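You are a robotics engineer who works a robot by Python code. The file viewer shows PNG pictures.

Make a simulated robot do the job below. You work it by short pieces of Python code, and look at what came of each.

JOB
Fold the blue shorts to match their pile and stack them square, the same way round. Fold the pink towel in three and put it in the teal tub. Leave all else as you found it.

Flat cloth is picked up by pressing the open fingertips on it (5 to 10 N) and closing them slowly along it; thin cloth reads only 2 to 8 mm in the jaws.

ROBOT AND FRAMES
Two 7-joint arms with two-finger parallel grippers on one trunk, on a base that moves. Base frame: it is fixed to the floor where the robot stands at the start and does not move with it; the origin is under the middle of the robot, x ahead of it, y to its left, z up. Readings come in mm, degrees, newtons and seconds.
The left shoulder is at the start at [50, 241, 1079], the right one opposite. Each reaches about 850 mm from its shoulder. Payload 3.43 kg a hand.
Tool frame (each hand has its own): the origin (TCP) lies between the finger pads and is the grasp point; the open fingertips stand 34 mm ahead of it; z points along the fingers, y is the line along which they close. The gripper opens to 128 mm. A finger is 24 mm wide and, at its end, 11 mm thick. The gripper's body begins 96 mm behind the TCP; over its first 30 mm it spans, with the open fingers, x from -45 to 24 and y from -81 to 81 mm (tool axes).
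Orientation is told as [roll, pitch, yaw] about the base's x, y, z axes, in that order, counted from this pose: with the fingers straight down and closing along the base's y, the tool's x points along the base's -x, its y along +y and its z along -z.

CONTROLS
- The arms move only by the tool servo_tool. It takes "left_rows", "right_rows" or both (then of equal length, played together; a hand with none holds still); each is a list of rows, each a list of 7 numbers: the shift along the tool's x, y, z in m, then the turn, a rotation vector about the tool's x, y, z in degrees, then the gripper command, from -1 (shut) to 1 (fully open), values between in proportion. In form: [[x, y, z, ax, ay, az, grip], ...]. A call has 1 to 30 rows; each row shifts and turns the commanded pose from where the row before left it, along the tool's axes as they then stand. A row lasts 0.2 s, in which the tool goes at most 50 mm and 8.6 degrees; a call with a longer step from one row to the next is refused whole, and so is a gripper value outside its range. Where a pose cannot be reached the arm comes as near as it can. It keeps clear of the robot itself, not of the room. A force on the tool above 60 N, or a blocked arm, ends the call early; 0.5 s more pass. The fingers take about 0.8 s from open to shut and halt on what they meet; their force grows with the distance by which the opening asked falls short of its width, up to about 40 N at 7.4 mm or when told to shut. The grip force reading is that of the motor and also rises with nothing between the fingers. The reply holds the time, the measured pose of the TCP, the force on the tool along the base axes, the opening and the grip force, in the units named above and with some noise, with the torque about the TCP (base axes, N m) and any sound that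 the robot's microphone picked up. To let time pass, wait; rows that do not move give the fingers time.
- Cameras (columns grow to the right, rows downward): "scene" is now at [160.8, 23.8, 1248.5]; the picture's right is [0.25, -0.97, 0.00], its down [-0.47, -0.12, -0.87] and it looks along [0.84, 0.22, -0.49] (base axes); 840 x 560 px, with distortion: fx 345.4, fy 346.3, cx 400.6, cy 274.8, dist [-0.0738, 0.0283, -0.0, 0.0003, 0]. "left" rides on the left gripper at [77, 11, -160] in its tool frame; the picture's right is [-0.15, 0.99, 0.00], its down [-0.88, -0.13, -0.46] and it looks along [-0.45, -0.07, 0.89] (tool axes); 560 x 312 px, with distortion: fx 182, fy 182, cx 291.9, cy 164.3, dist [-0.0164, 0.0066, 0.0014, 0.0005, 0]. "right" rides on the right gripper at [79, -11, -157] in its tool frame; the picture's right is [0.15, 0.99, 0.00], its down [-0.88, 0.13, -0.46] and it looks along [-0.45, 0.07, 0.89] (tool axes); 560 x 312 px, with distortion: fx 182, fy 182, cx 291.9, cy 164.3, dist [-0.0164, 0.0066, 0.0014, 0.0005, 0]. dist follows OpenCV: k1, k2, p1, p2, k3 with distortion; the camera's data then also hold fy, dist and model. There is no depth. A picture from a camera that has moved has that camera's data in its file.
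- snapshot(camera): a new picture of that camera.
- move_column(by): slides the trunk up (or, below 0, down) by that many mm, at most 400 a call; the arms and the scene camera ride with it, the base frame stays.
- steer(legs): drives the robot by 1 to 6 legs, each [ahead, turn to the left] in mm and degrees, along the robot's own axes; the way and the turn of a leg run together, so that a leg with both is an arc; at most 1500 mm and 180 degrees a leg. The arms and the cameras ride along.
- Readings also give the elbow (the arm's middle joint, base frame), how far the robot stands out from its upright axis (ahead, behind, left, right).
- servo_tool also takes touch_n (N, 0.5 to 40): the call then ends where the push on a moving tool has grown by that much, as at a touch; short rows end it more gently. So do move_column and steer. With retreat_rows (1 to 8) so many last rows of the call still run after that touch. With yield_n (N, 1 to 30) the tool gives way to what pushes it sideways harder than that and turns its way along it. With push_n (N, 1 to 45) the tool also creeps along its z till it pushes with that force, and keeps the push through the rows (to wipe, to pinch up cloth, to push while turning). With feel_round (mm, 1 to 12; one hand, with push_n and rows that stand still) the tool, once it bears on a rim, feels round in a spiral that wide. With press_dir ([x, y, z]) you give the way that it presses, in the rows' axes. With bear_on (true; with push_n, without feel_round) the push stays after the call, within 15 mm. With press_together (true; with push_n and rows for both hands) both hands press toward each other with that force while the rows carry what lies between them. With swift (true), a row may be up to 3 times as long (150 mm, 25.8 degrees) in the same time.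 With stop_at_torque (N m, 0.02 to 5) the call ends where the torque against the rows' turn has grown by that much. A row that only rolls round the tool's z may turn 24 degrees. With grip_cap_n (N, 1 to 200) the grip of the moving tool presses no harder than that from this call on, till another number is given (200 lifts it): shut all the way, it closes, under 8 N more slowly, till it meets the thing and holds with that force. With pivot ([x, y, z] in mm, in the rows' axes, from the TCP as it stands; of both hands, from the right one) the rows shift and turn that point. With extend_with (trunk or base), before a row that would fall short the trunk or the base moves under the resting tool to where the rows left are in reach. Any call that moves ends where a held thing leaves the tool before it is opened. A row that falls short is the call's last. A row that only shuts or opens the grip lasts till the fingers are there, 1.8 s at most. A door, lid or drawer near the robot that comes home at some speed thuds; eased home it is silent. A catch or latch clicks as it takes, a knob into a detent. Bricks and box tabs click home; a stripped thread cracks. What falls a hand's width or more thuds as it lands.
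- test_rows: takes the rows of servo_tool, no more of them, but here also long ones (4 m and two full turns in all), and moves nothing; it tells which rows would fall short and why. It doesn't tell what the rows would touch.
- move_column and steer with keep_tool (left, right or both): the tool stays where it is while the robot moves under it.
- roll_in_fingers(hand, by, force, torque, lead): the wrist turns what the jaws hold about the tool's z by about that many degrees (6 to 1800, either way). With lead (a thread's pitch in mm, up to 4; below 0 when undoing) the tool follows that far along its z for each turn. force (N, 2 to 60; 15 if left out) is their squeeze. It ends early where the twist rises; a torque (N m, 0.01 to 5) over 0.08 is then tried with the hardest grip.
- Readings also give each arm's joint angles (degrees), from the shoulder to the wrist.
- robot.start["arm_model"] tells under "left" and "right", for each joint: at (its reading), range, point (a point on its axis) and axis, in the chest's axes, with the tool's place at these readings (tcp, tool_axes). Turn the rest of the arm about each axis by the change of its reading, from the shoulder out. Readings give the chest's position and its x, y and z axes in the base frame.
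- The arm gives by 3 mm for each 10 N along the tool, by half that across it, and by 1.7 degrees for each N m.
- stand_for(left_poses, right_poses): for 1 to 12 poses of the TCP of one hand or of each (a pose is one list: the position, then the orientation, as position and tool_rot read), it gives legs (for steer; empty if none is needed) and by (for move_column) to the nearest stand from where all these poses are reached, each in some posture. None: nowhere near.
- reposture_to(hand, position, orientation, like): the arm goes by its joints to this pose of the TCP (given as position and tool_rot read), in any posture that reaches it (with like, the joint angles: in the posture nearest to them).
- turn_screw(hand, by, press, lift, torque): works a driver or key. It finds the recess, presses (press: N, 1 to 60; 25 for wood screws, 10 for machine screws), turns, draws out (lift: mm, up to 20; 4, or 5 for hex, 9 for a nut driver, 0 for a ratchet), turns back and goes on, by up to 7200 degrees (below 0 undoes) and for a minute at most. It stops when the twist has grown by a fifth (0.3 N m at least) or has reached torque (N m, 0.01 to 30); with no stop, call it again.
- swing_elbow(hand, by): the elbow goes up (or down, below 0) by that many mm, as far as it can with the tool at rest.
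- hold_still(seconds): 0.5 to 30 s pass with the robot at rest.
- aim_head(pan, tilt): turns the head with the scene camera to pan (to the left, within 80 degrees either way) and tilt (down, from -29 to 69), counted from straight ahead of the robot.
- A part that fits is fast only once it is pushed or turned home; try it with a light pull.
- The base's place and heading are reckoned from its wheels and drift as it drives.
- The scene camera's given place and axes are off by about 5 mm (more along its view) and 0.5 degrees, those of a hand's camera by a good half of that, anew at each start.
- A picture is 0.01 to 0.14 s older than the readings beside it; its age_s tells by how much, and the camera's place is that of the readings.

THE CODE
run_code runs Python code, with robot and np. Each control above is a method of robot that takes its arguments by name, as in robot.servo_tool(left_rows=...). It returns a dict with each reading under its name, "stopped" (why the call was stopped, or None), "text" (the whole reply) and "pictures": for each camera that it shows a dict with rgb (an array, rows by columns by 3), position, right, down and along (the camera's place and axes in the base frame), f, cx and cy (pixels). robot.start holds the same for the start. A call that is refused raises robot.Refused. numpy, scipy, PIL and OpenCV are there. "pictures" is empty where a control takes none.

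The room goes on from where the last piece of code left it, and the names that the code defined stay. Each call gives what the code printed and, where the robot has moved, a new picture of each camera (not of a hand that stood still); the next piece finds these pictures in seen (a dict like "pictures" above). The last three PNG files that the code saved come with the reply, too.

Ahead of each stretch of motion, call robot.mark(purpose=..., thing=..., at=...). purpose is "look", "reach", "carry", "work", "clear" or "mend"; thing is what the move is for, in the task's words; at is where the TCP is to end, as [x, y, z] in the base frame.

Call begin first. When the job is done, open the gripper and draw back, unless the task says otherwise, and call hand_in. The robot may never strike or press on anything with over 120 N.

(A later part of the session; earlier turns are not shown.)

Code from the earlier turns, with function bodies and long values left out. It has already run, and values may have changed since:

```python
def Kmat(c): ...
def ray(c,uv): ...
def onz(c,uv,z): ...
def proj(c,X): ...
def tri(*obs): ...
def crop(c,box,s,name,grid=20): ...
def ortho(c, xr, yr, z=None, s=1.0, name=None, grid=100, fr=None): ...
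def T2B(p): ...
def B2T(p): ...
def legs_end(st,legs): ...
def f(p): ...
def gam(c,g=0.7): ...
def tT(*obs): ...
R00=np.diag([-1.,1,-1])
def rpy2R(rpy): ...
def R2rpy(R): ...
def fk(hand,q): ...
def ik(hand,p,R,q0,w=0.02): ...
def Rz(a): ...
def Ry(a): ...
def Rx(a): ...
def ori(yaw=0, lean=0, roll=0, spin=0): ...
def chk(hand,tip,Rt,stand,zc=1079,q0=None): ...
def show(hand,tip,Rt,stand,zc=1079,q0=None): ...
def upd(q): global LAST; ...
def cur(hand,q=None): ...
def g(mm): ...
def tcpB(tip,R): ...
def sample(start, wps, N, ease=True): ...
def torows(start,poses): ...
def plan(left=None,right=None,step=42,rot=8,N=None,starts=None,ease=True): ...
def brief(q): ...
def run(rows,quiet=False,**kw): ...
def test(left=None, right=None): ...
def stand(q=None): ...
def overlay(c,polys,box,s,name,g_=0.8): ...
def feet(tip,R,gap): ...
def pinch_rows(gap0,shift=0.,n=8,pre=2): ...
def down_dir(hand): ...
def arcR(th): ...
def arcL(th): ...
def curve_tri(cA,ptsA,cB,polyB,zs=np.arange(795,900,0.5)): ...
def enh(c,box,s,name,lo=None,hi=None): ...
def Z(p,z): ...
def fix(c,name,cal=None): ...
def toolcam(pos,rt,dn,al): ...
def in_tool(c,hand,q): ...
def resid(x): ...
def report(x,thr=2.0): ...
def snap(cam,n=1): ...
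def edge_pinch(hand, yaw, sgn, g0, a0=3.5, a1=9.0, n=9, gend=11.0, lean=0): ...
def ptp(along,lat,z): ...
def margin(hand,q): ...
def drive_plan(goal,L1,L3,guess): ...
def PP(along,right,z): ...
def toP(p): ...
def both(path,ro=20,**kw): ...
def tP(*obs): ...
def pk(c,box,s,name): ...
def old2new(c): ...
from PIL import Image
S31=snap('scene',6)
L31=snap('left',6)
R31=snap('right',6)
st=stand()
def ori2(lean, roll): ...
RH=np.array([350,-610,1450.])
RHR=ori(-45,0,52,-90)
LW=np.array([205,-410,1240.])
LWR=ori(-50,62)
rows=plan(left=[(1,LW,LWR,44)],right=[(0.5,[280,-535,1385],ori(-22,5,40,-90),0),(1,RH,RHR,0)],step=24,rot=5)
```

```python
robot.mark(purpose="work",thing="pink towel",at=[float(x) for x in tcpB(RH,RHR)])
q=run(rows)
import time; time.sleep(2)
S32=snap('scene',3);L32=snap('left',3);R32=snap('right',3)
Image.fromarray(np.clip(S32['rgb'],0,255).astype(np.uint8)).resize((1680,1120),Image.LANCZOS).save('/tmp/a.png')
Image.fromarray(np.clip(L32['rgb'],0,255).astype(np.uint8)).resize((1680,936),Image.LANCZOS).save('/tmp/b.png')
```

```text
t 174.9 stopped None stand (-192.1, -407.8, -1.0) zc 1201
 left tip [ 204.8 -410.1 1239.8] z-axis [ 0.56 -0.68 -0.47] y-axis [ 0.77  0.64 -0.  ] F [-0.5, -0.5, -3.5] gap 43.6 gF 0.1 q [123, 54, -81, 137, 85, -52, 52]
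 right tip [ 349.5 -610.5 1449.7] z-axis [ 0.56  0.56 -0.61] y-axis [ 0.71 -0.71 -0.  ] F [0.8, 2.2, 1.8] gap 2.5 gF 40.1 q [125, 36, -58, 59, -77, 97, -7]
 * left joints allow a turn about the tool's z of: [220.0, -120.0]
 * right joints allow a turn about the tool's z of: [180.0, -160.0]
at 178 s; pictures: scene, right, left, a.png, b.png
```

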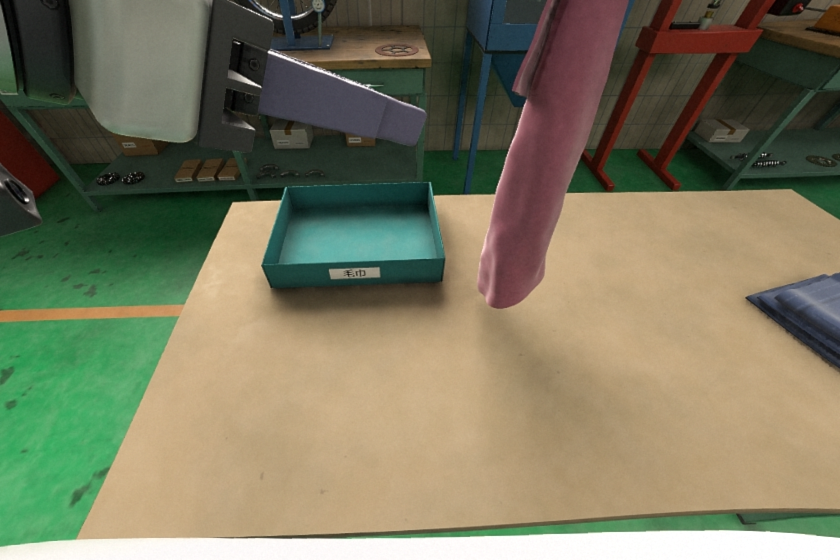

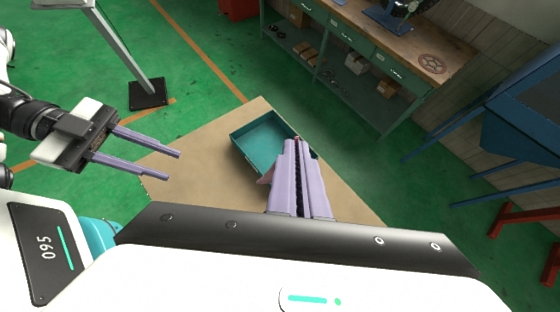

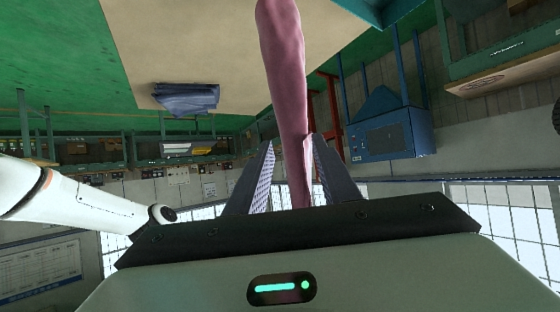

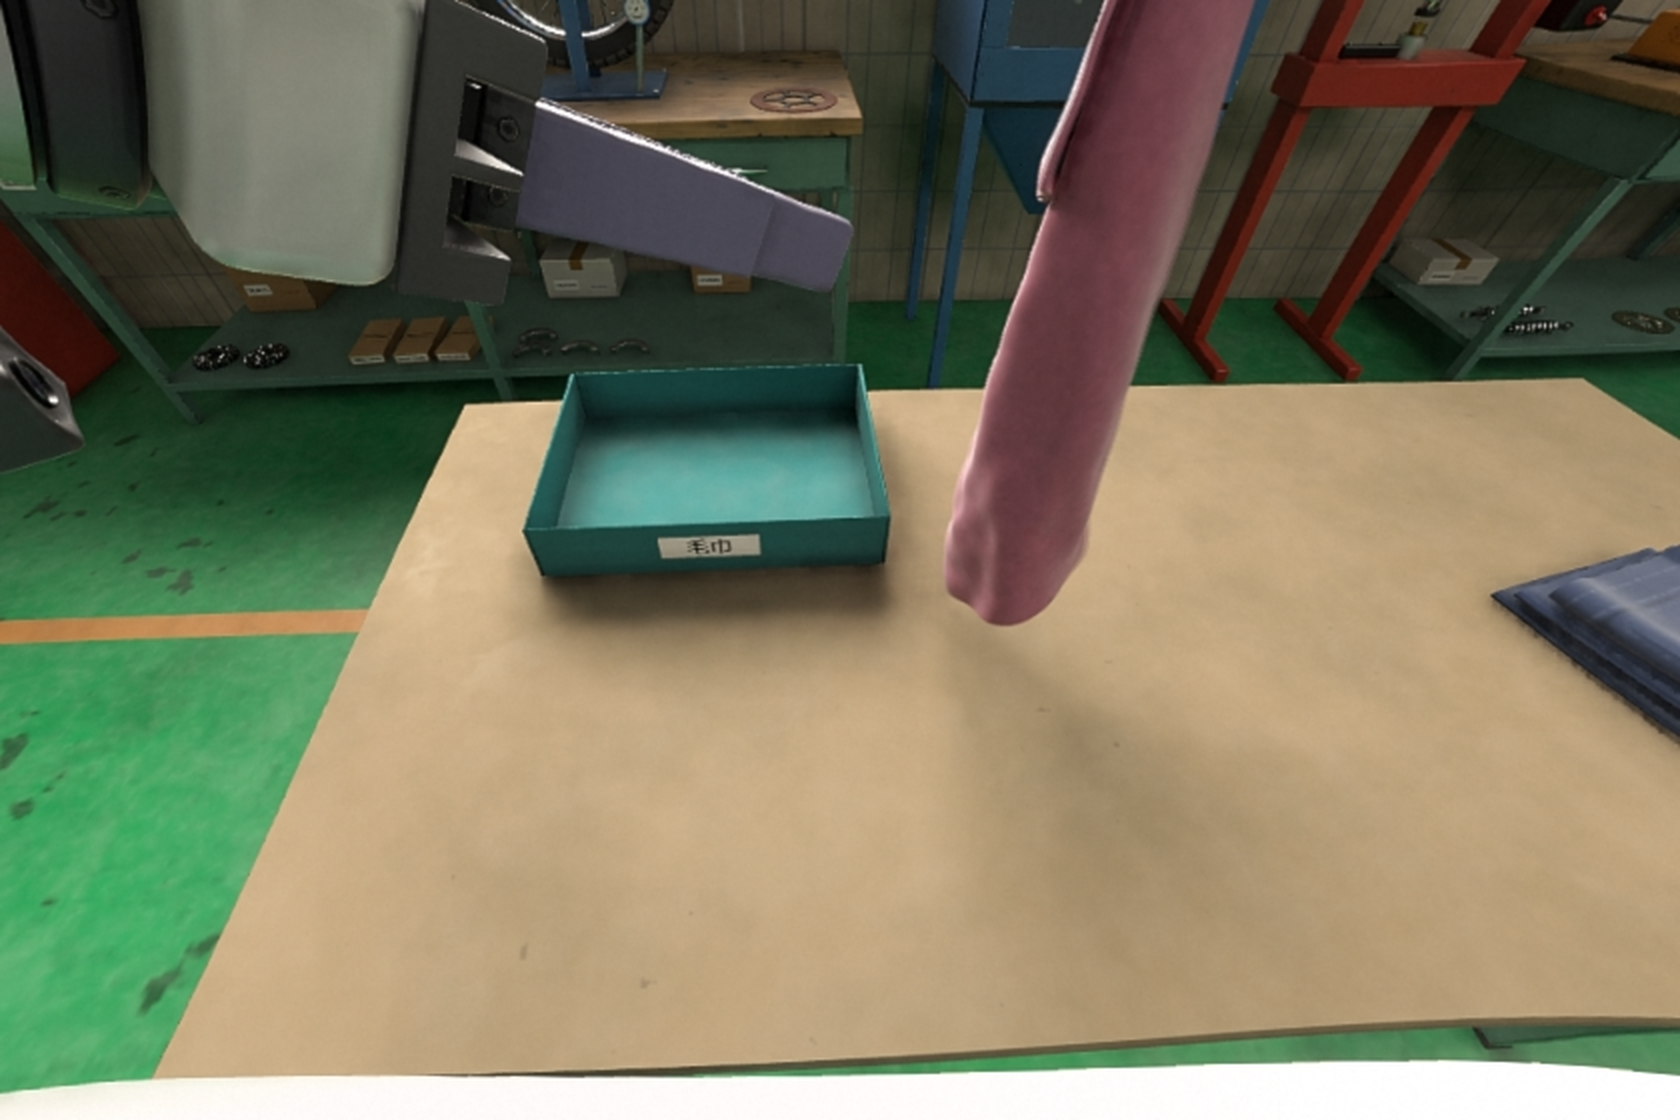

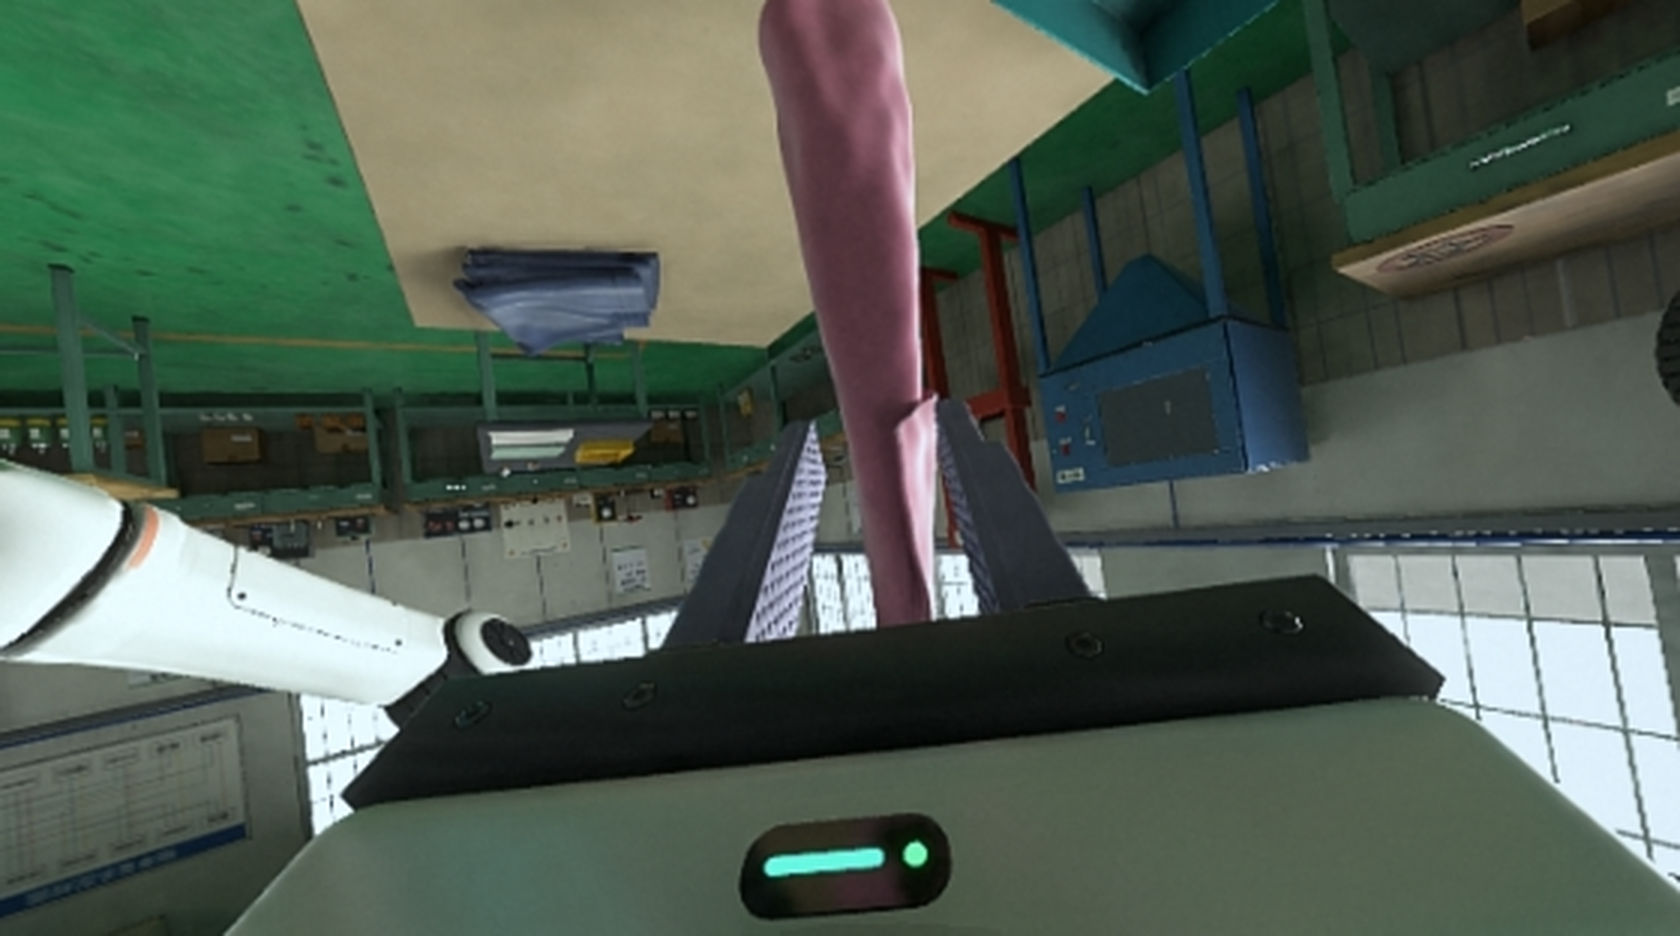

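```python
S32=snap('scene',6);L32=snap('left',8);R32=snap('right',6)
crop(gam(S32,0.8),(490,0,600,130),9,'/tmp/a.png',grid=10)
crop(gam(L32,0.8),(265,115,335,215),12,'/tmp/b.png',grid=10)
crop(gam(R32,0.8),(240,135,320,215),12,'/tmp/c.png',grid=10)
```

```text
at 181 s; pictures: a.png, b.png, c.png
```

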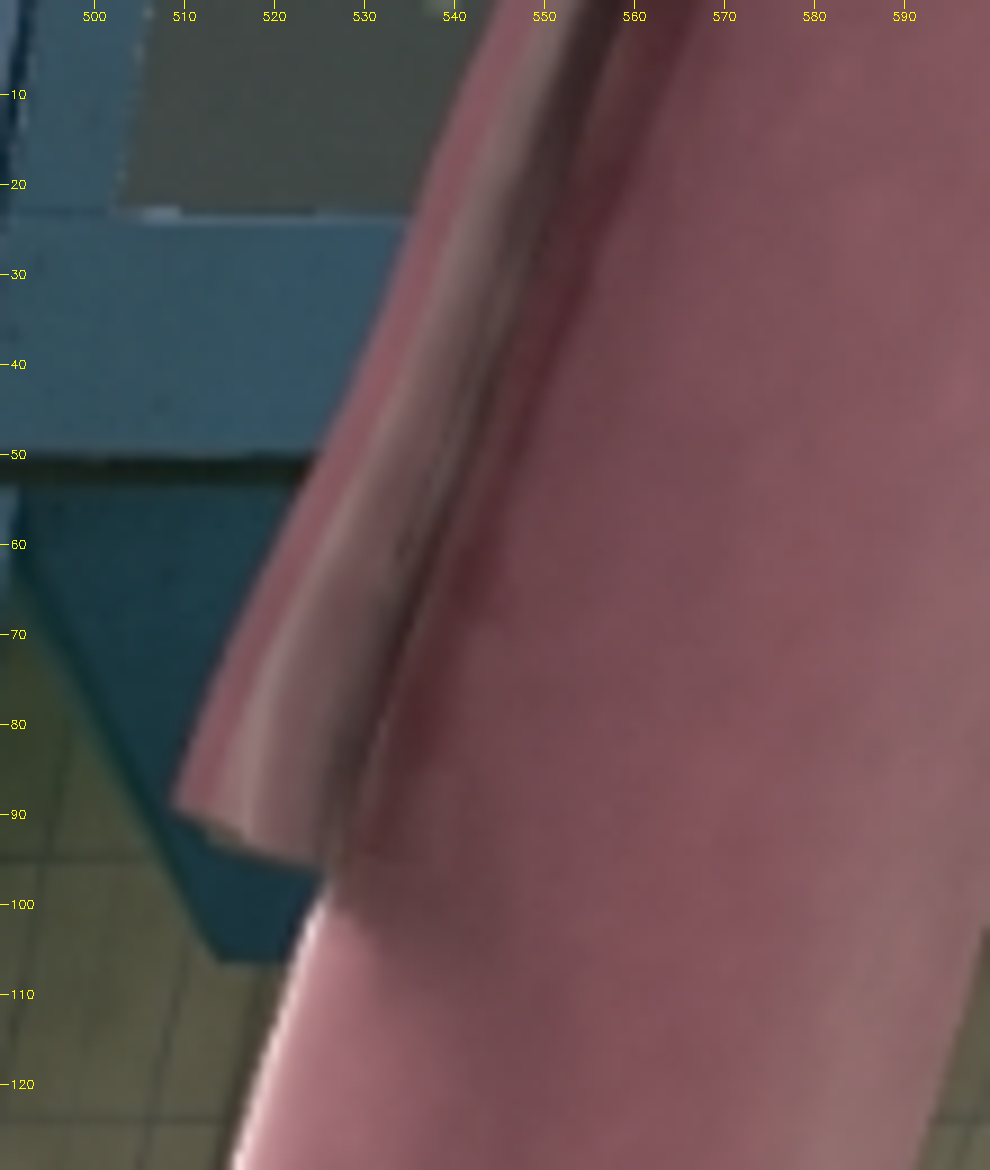

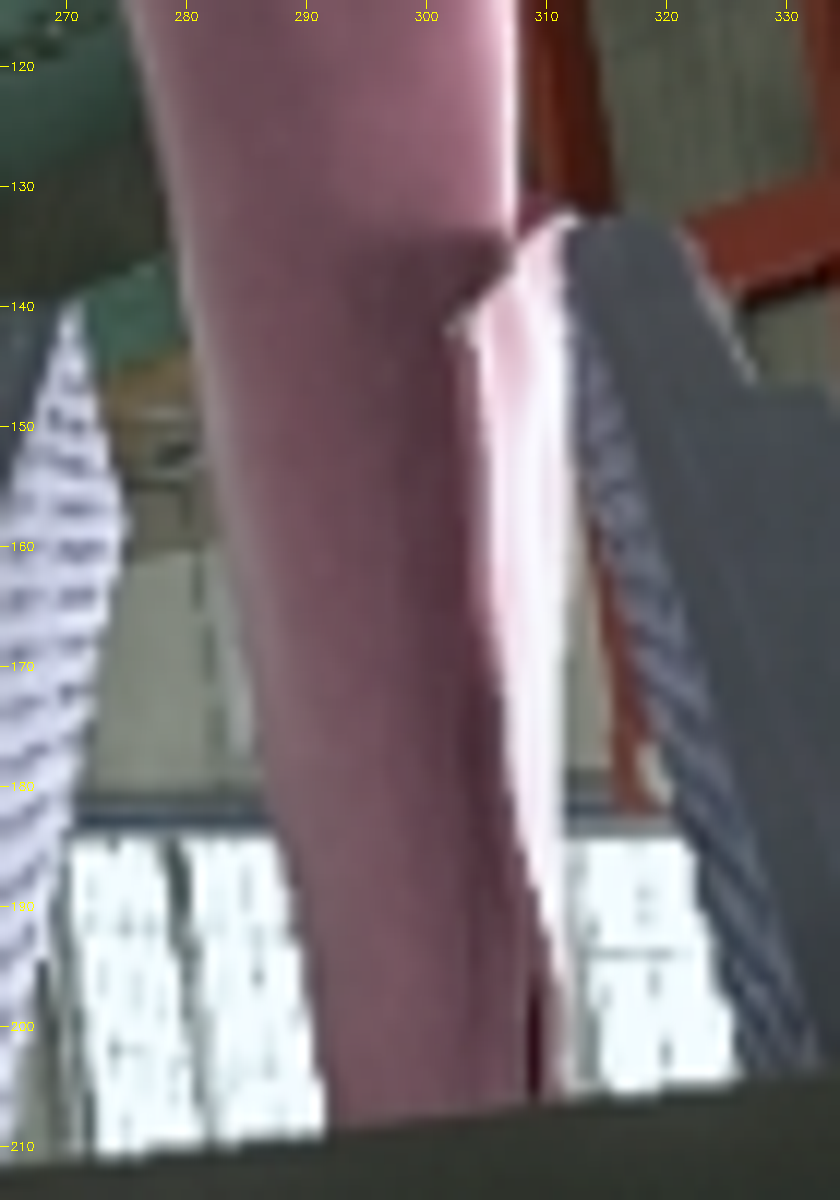

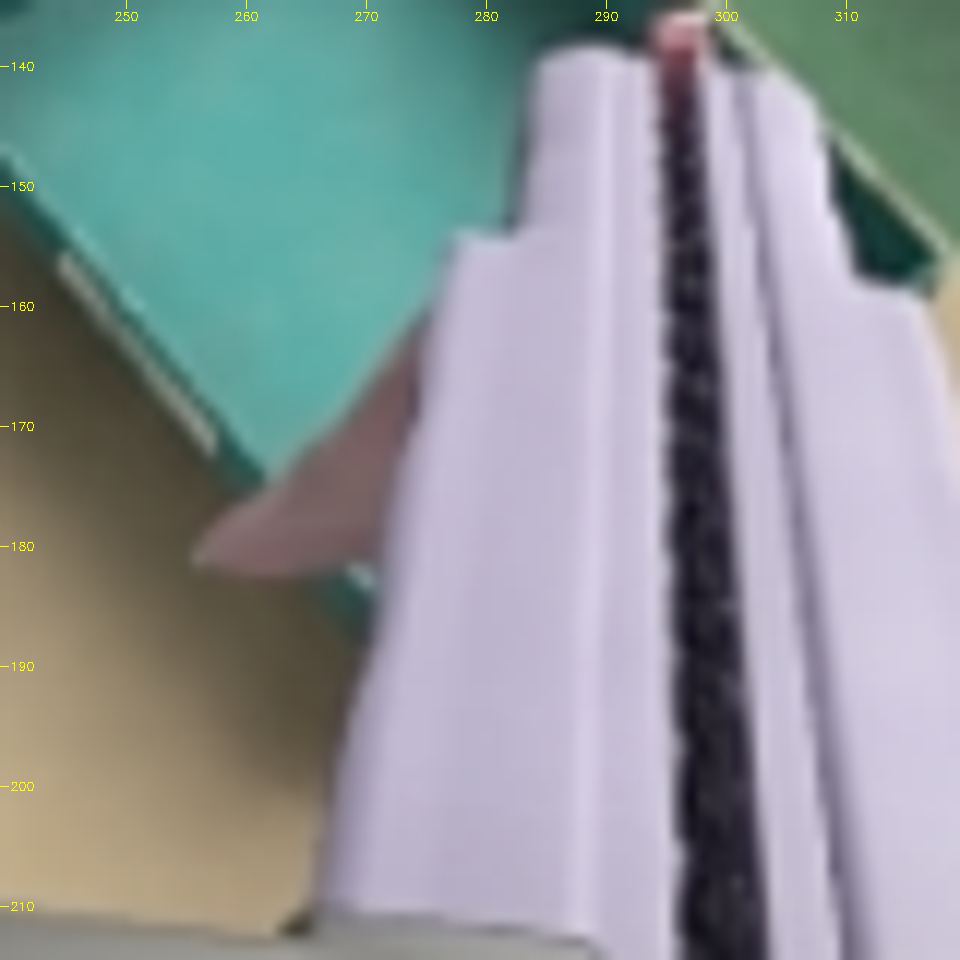

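```python
q=upd(robot.hold_still(seconds=4))
ims=[]
for i in range(6):
    c=snap('scene',1); ims.append(np.clip(gam(c,0.8)['rgb'][0:330,470:630],0,255).astype(np.uint8))
    time.sleep(0.2)
Image.fromarray(np.hstack(ims)).resize((160*6*2,660),Image.LANCZOS).save('/tmp/a.png')
```

```text
at 186 s; pictures: scene, a.png
```

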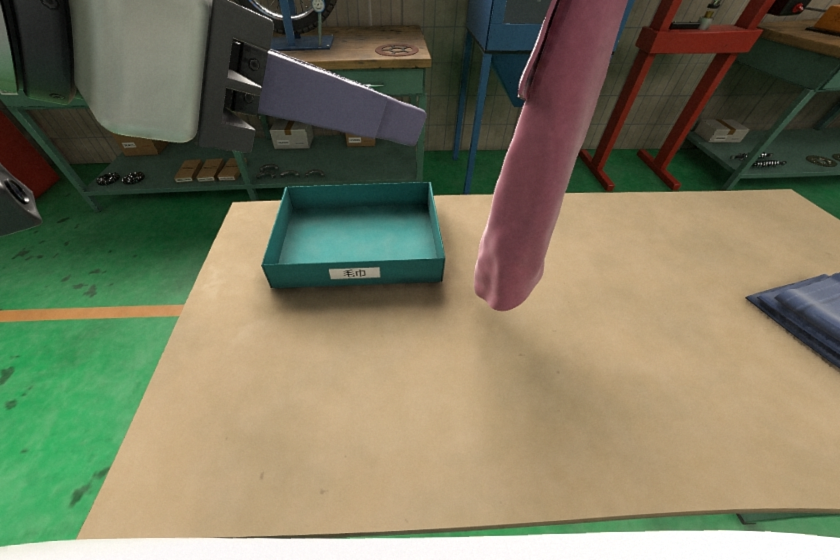

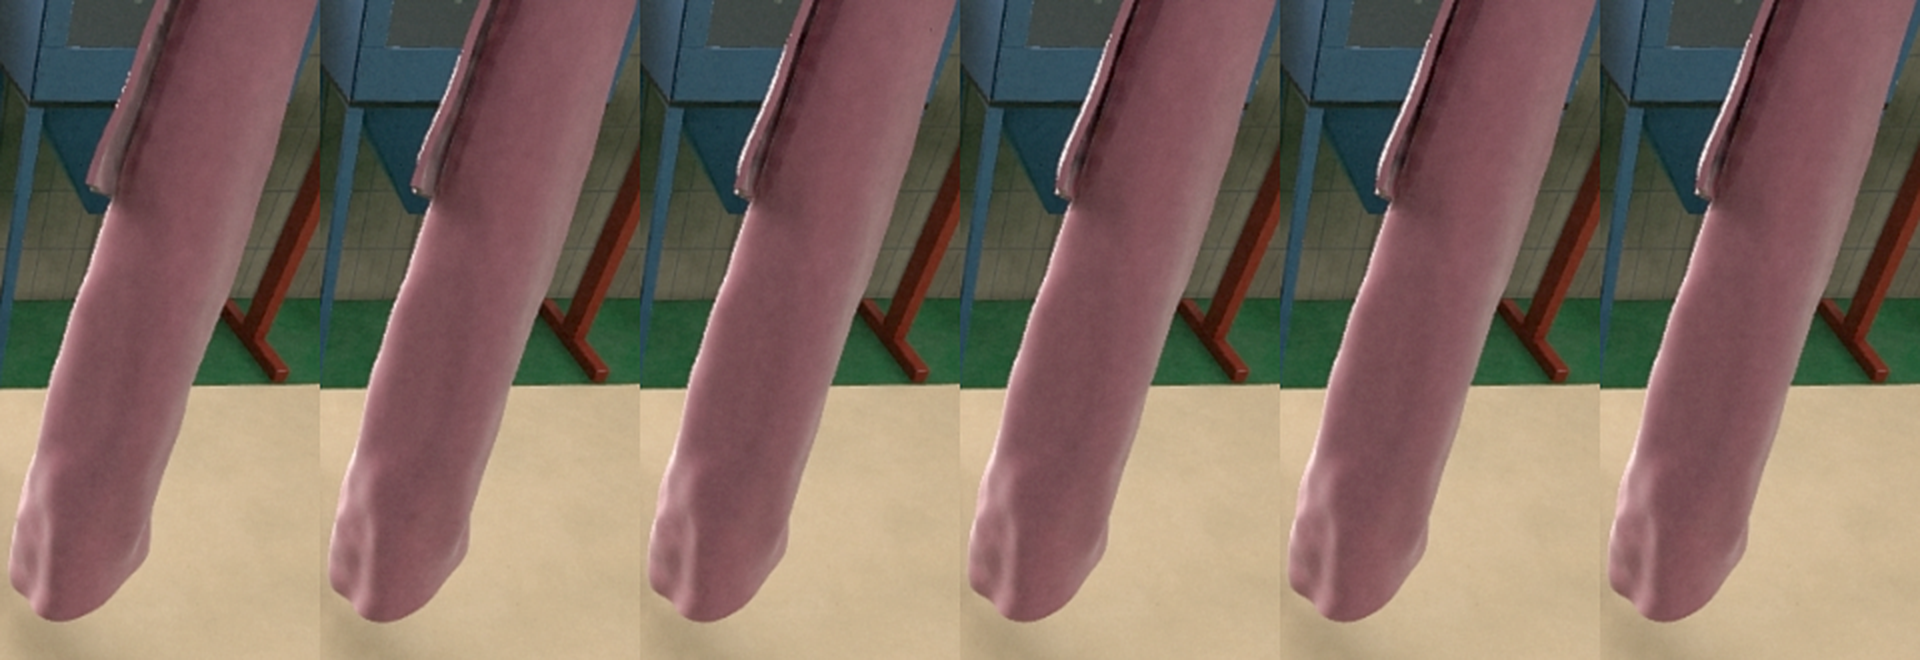

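```python
q=upd(robot.hold_still(seconds=6))
S33=snap('scene',1);L33=snap('left',1);R33=snap('right',1);S33b=snap('scene',1)
crop(gam(S33,0.8),(490,0,600,130),9,'/tmp/a.png',grid=10)
crop(gam(L33,0.8),(265,115,335,215),12,'/tmp/b.png',grid=10)
crop(gam(R33,0.8),(240,135,320,215),12,'/tmp/c.png',grid=10)
print(np.abs(S33['rgb'][0:130,490:600].astype(float)-S33b['rgb'][0:130,490:600]).mean())
```

```text
1.5055944055944055
at 192 s; pictures: scene, a.png, b.png, c.png
```

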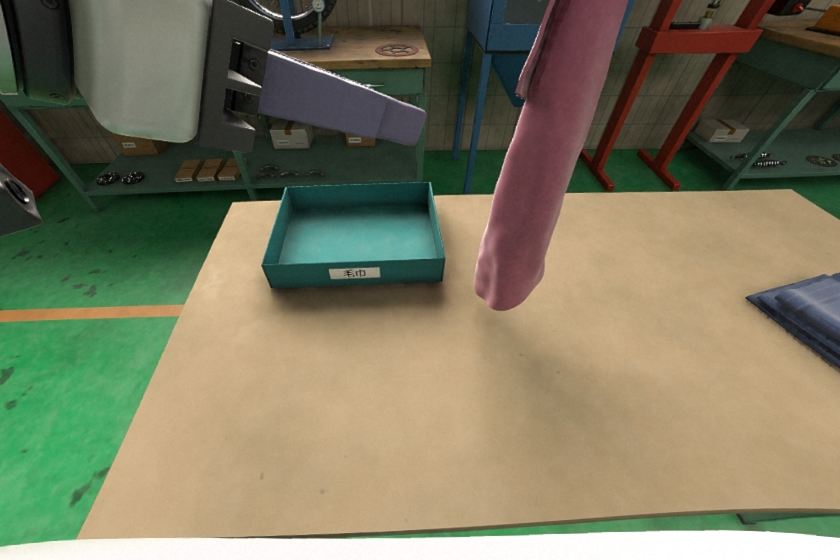

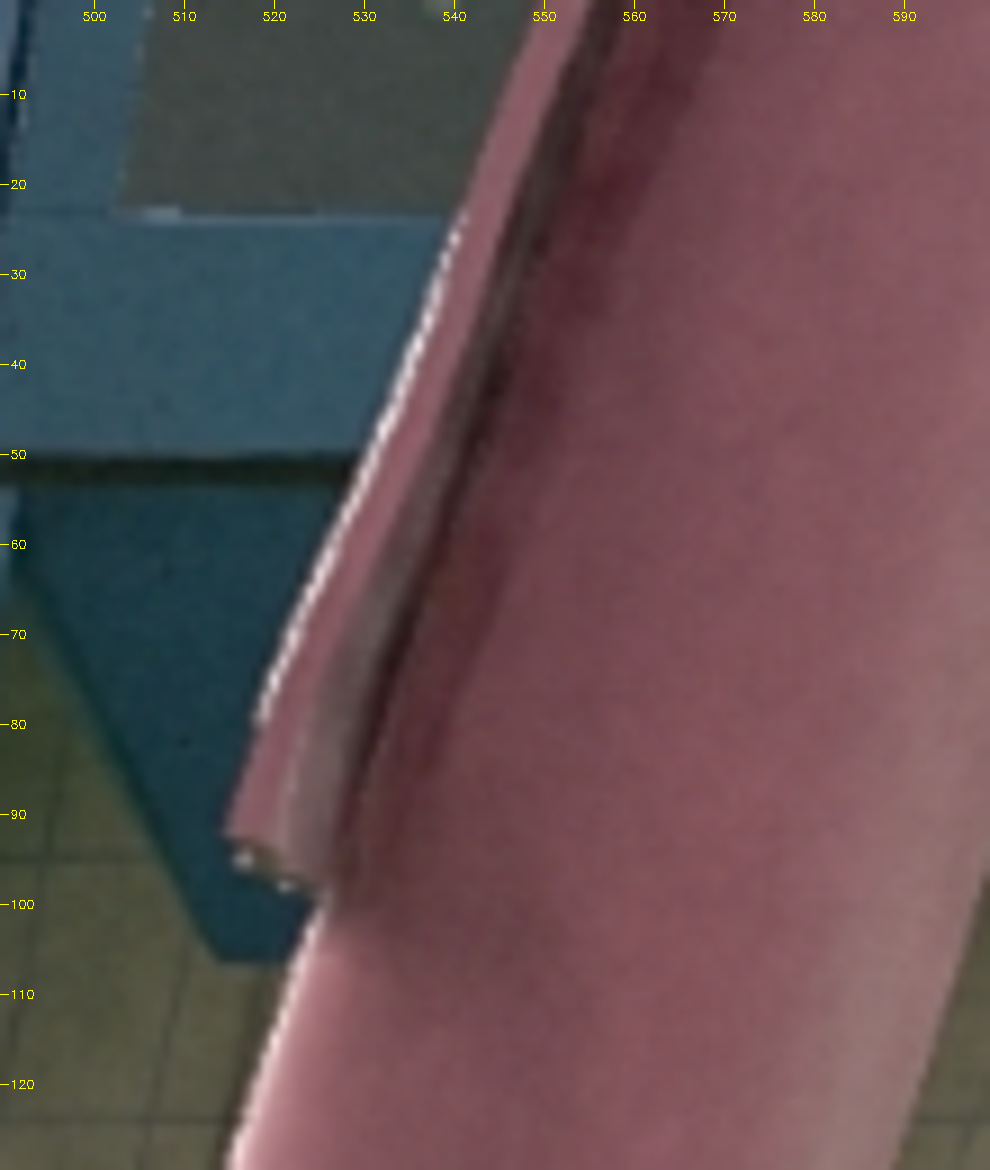

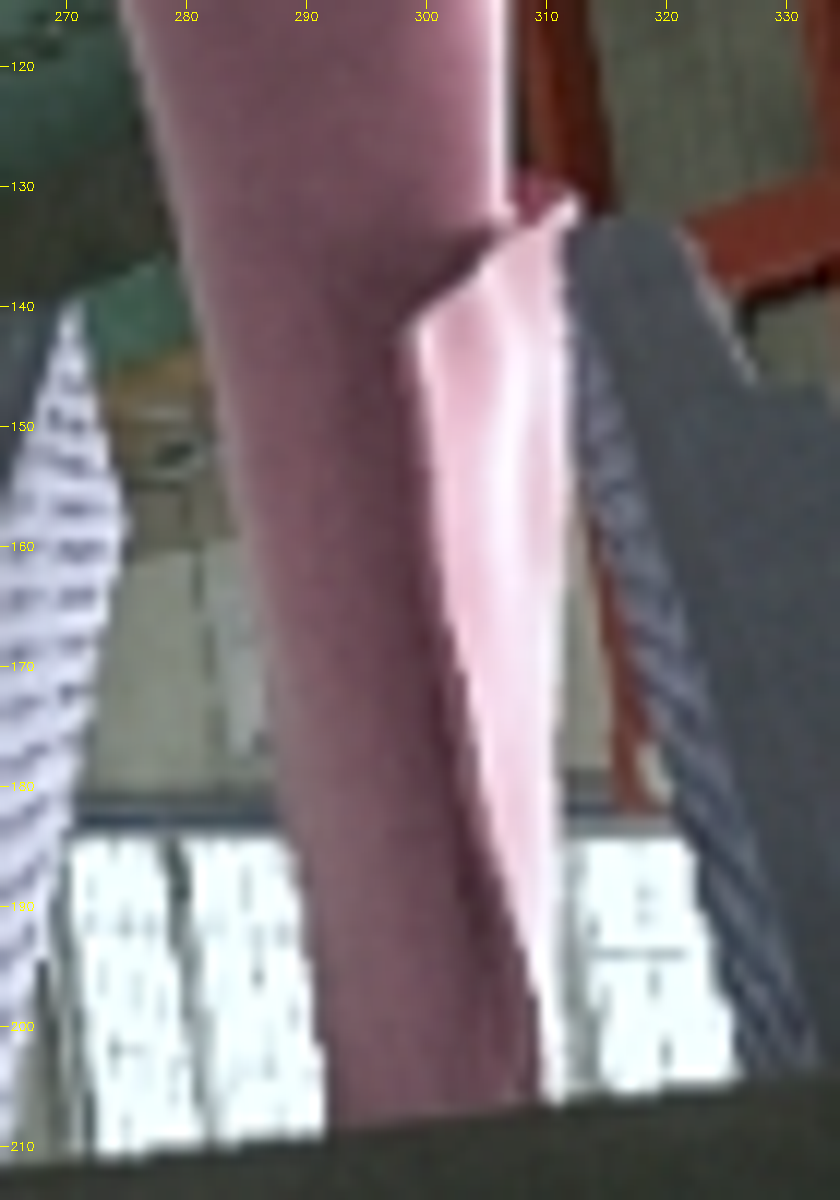

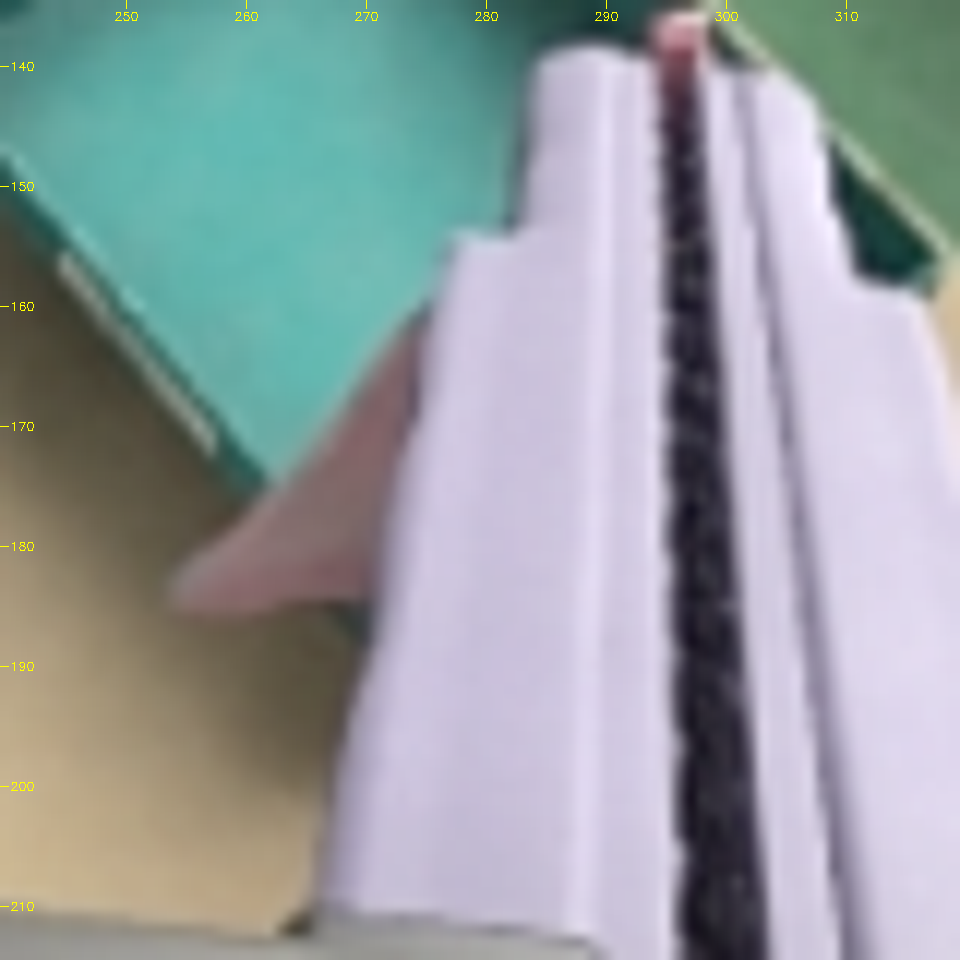

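```python
B3,e=tT((S33,(517,92.5)),(L33,(298.5,141.5)),(R33,(253.5,184.5)));print(B3,e)
print(tT((S33,(517,92.5)),(L33,(298.5,141.5))),tT((S33,(517,92.5)),(R33,(253.5,184.5))),tT((L33,(298.5,141.5)),(R33,(253.5,184.5))))
import cv2
def pinkmask(c):
    a=c['rgb'].astype(float)
    return (a[...,0]>a[...,1]*1.15)&(a[...,2]>a[...,1]*1.0)&(a[...,0]>50)&(a[...,2]>0.62*a[...,0])
def slice_img(c,z,ur,vr,s=4):
    U,V=np.meshgrid(np.arange(ur[1],ur[0],-1/s),np.arange(vr[1],vr[0],-1/s),indexing='ij')
    P=np.stack([U,V,np.full_like(U,z)],-1).reshape(-1,3)
    Pb=np.array([T2B(p) for p in P[:1]])[0]; 
    ex=T2B(np.array([1.,0,0]))-T2B(np.zeros(3));ey=T2B(np.array([0,1.,0]))-T2B(np.zeros(3));o=T2B(np.zeros(3))
    Pb=o+P[:,:1]*ex+P[:,1:2]*ey+P[:,2:]*np.array([0,0,1.])
    p=proj(c,Pb).reshape(U.shape+(2,)).astype(np.float32)
    return cv2.remap(np.clip(gam(c,0.8)['rgb'],0,255).astype(np.uint8),p[...,0],p[...,1],cv2.INTER_LINEAR)
from PIL import ImageDraw
zB=B3[2]+15
ims=[slice_img(c,zB,(260,440),(-700,-520),4) for c in (S33,L33,R33)]
im=Image.fromarray(np.hstack(ims+[((ims[0].astype(float)+ims[1])/2).astype(np.uint8)]));d=ImageDraw.Draw(im)
for k in range(4):
    for u in range(260,441,20):
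        d.text((k*720+2,(440-u)*4),str(u),fill='yellow');d.line([(k*720,(440-u)*4),(k*720+15,(440-u)*4)],fill='yellow')
    for v in range(-700,-519,20):
        d.text((k*720+(-520-v)*4,2),str(v),fill='yellow')
    x,y=k*720+(-520-B3[1])*4,(440-B3[0])*4; d.ellipse([x-4,y-4,x+4,y+4],outline='lime')
a=np.array(im);Image.fromarray(np.vstack([a[:,:1440],a[:,1440:]])).save('/tmp/a.png')
for c in (S33,L33,R33): print(B2T(np.array(c['position'])).round(0))
```

```text
[ 321. -542. 1213.] [2.1, 2.6, 0.9]
(array([ 321., -543., 1213.]), [2.3, 2.3]) (array([ 321., -542., 1215.]), [0.1, 0.1]) (array([ 321., -542., 1211.]), [1.3, 1.3])
[ -51. -412. 1350.]
[  81. -246. 1265.]
[ 269. -673. 1626.]
at 192 s; pictures: a.png
```

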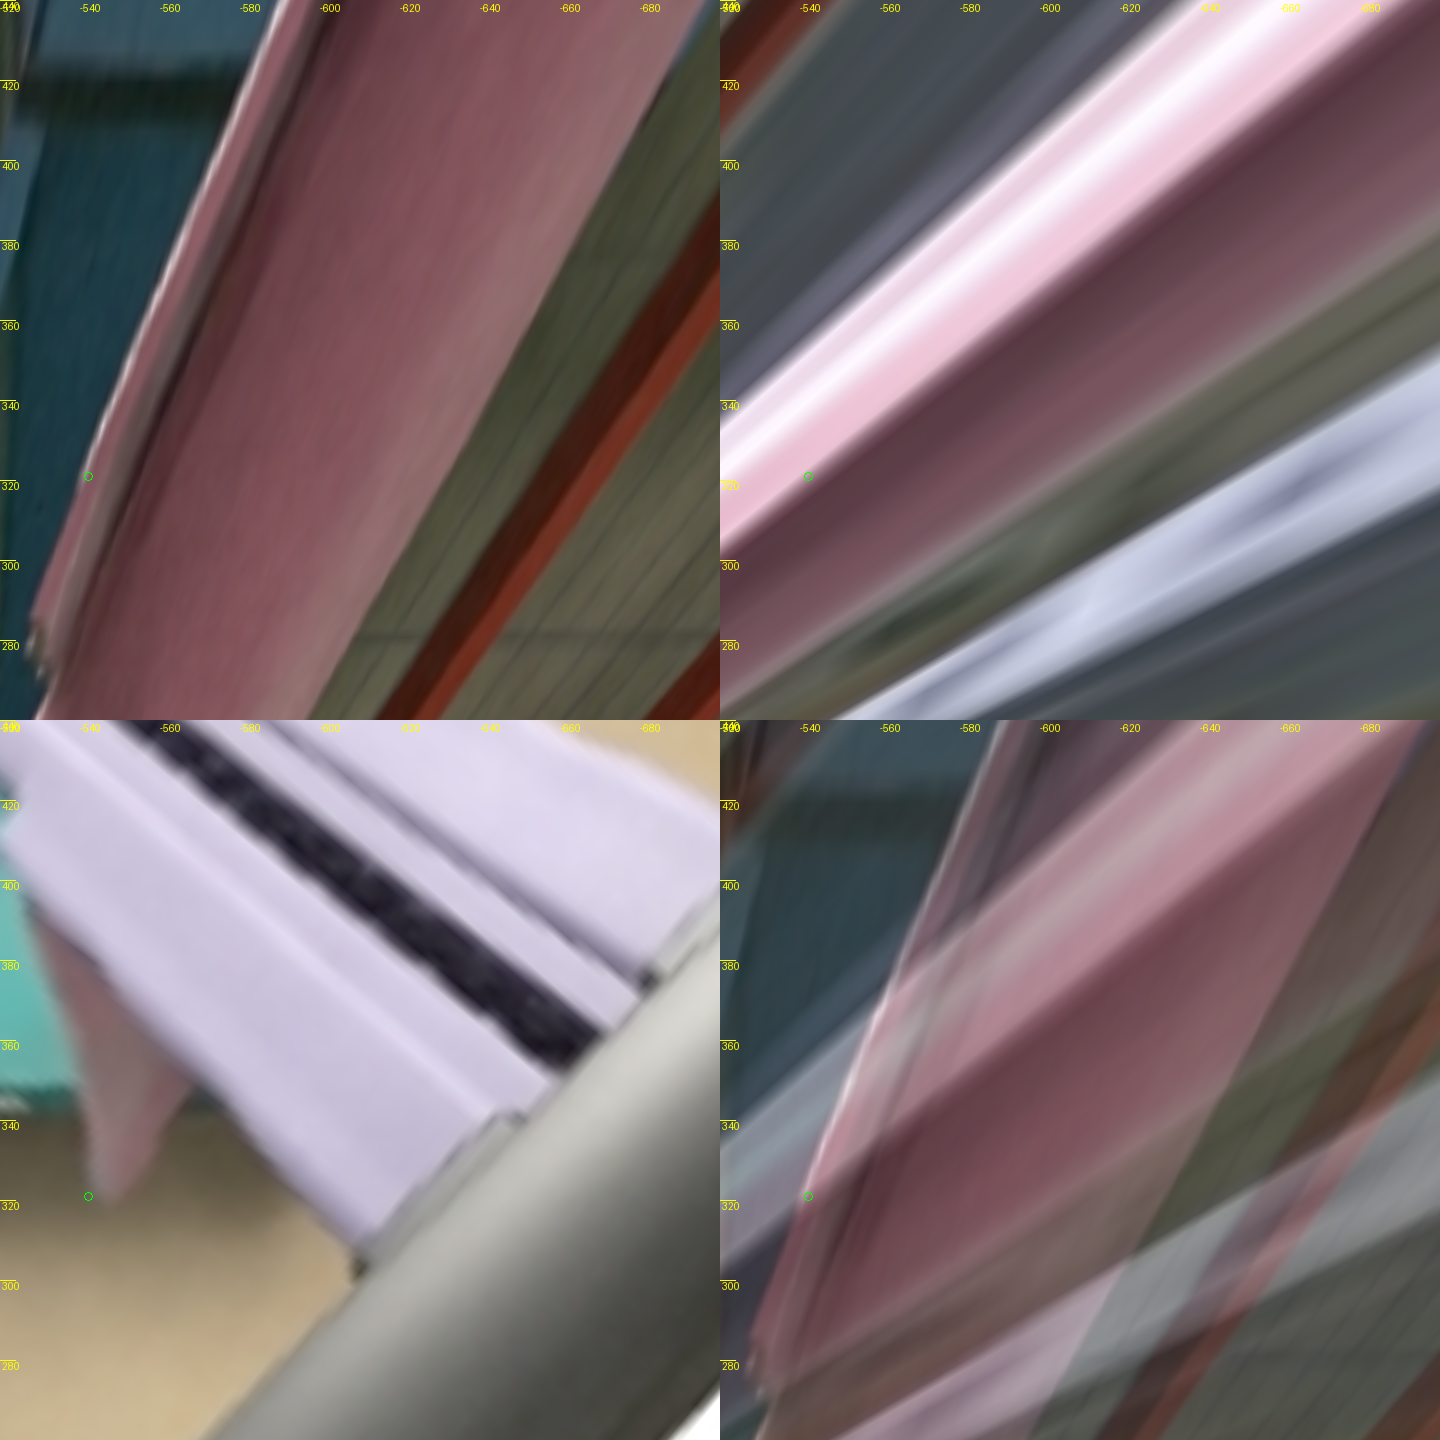

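```python
YB=-38; RB=ori(YB,85); dB=np.array([np.cos(np.radians(YB)),np.sin(np.radians(YB)),0]); nB=np.array([-dB[1],dB[0],0])
gB=B3+25*dB+6*nB+np.array([0,0,9.]); pre=gB-55*RB[:,2]
print(gB,pre)
rows=plan(left=[(1,pre,RB,44)],step=30,rot=6)
print(len(rows['left_rows']),robot.test_rows(**rows)['text'])
print(test([(pre,RB),(gB,RB)],None)['text'])
```

```text
[ 344.39423769 -552.66347236 1222.        ] [ 301.21857028 -518.930944   1226.79356585]
6 every row is in reach
every row is in reach
every row is in reach
at 192 s; pictures: scene
```

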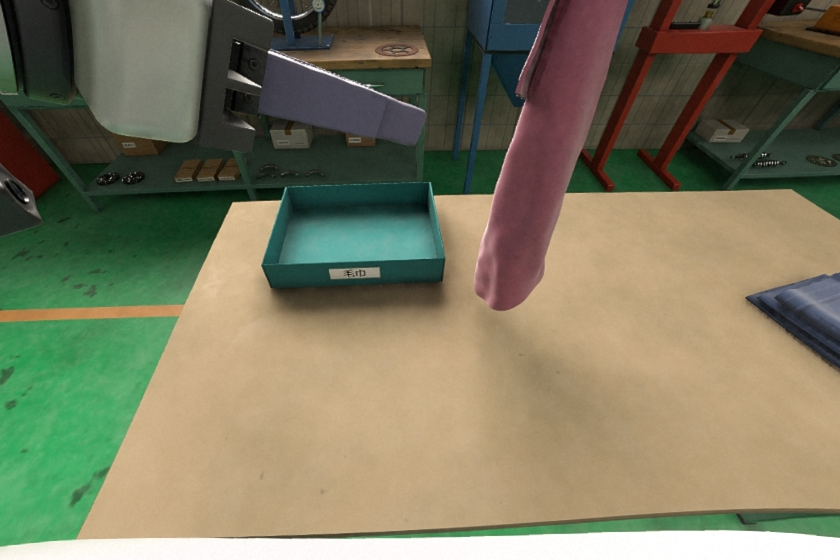

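```python
robot.mark(purpose="reach",thing="pink towel",at=[float(x) for x in tcpB(gB,RB)])
q=run(rows)
S34=snap('scene',1);L34=snap('left',1);R34=snap('right',1)
crop(gam(S34,0.8),(440,20,600,150),8,'/tmp/a.png',grid=10)
crop(gam(L34,0.8),(245,105,345,215),11,'/tmp/b.png',grid=10)
crop(gam(R34,0.8),(210,135,300,215),12,'/tmp/c.png',grid=10)
for c in (S34,L34,R34): print(proj(c,T2B(B3)[None]))
```

```text
t 193.9 stopped None stand (-192.1, -407.8, -1.0) zc 1200
 left tip [ 301.  -519.3 1226. ] z-axis [ 0.78 -0.61 -0.09] y-axis [ 0.62  0.79 -0.  ] F [-3.0, -0.9, -4.4] gap 43.6 gF 0.1 q [102, 26, -90, 129, 16, -66, 91]
 right tip [ 349.3 -610.4 1449.8] z-axis [ 0.56  0.56 -0.61] y-axis [ 0.71 -0.71 -0.  ] F [-0.5, 1.9, 0.3] gap 2.5 gF 40.1 q [125, 36, -58, 59, -77, 97, -7]
 * left joints allow a turn about the tool's z of: [360.0, -160.0]
[[516.82819142  94.07319559]]
[[287.39887138 129.76953405]]
[[253.52244123 184.81000861]]
at 194 s; pictures: scene, left, a.png, b.png, c.png
```

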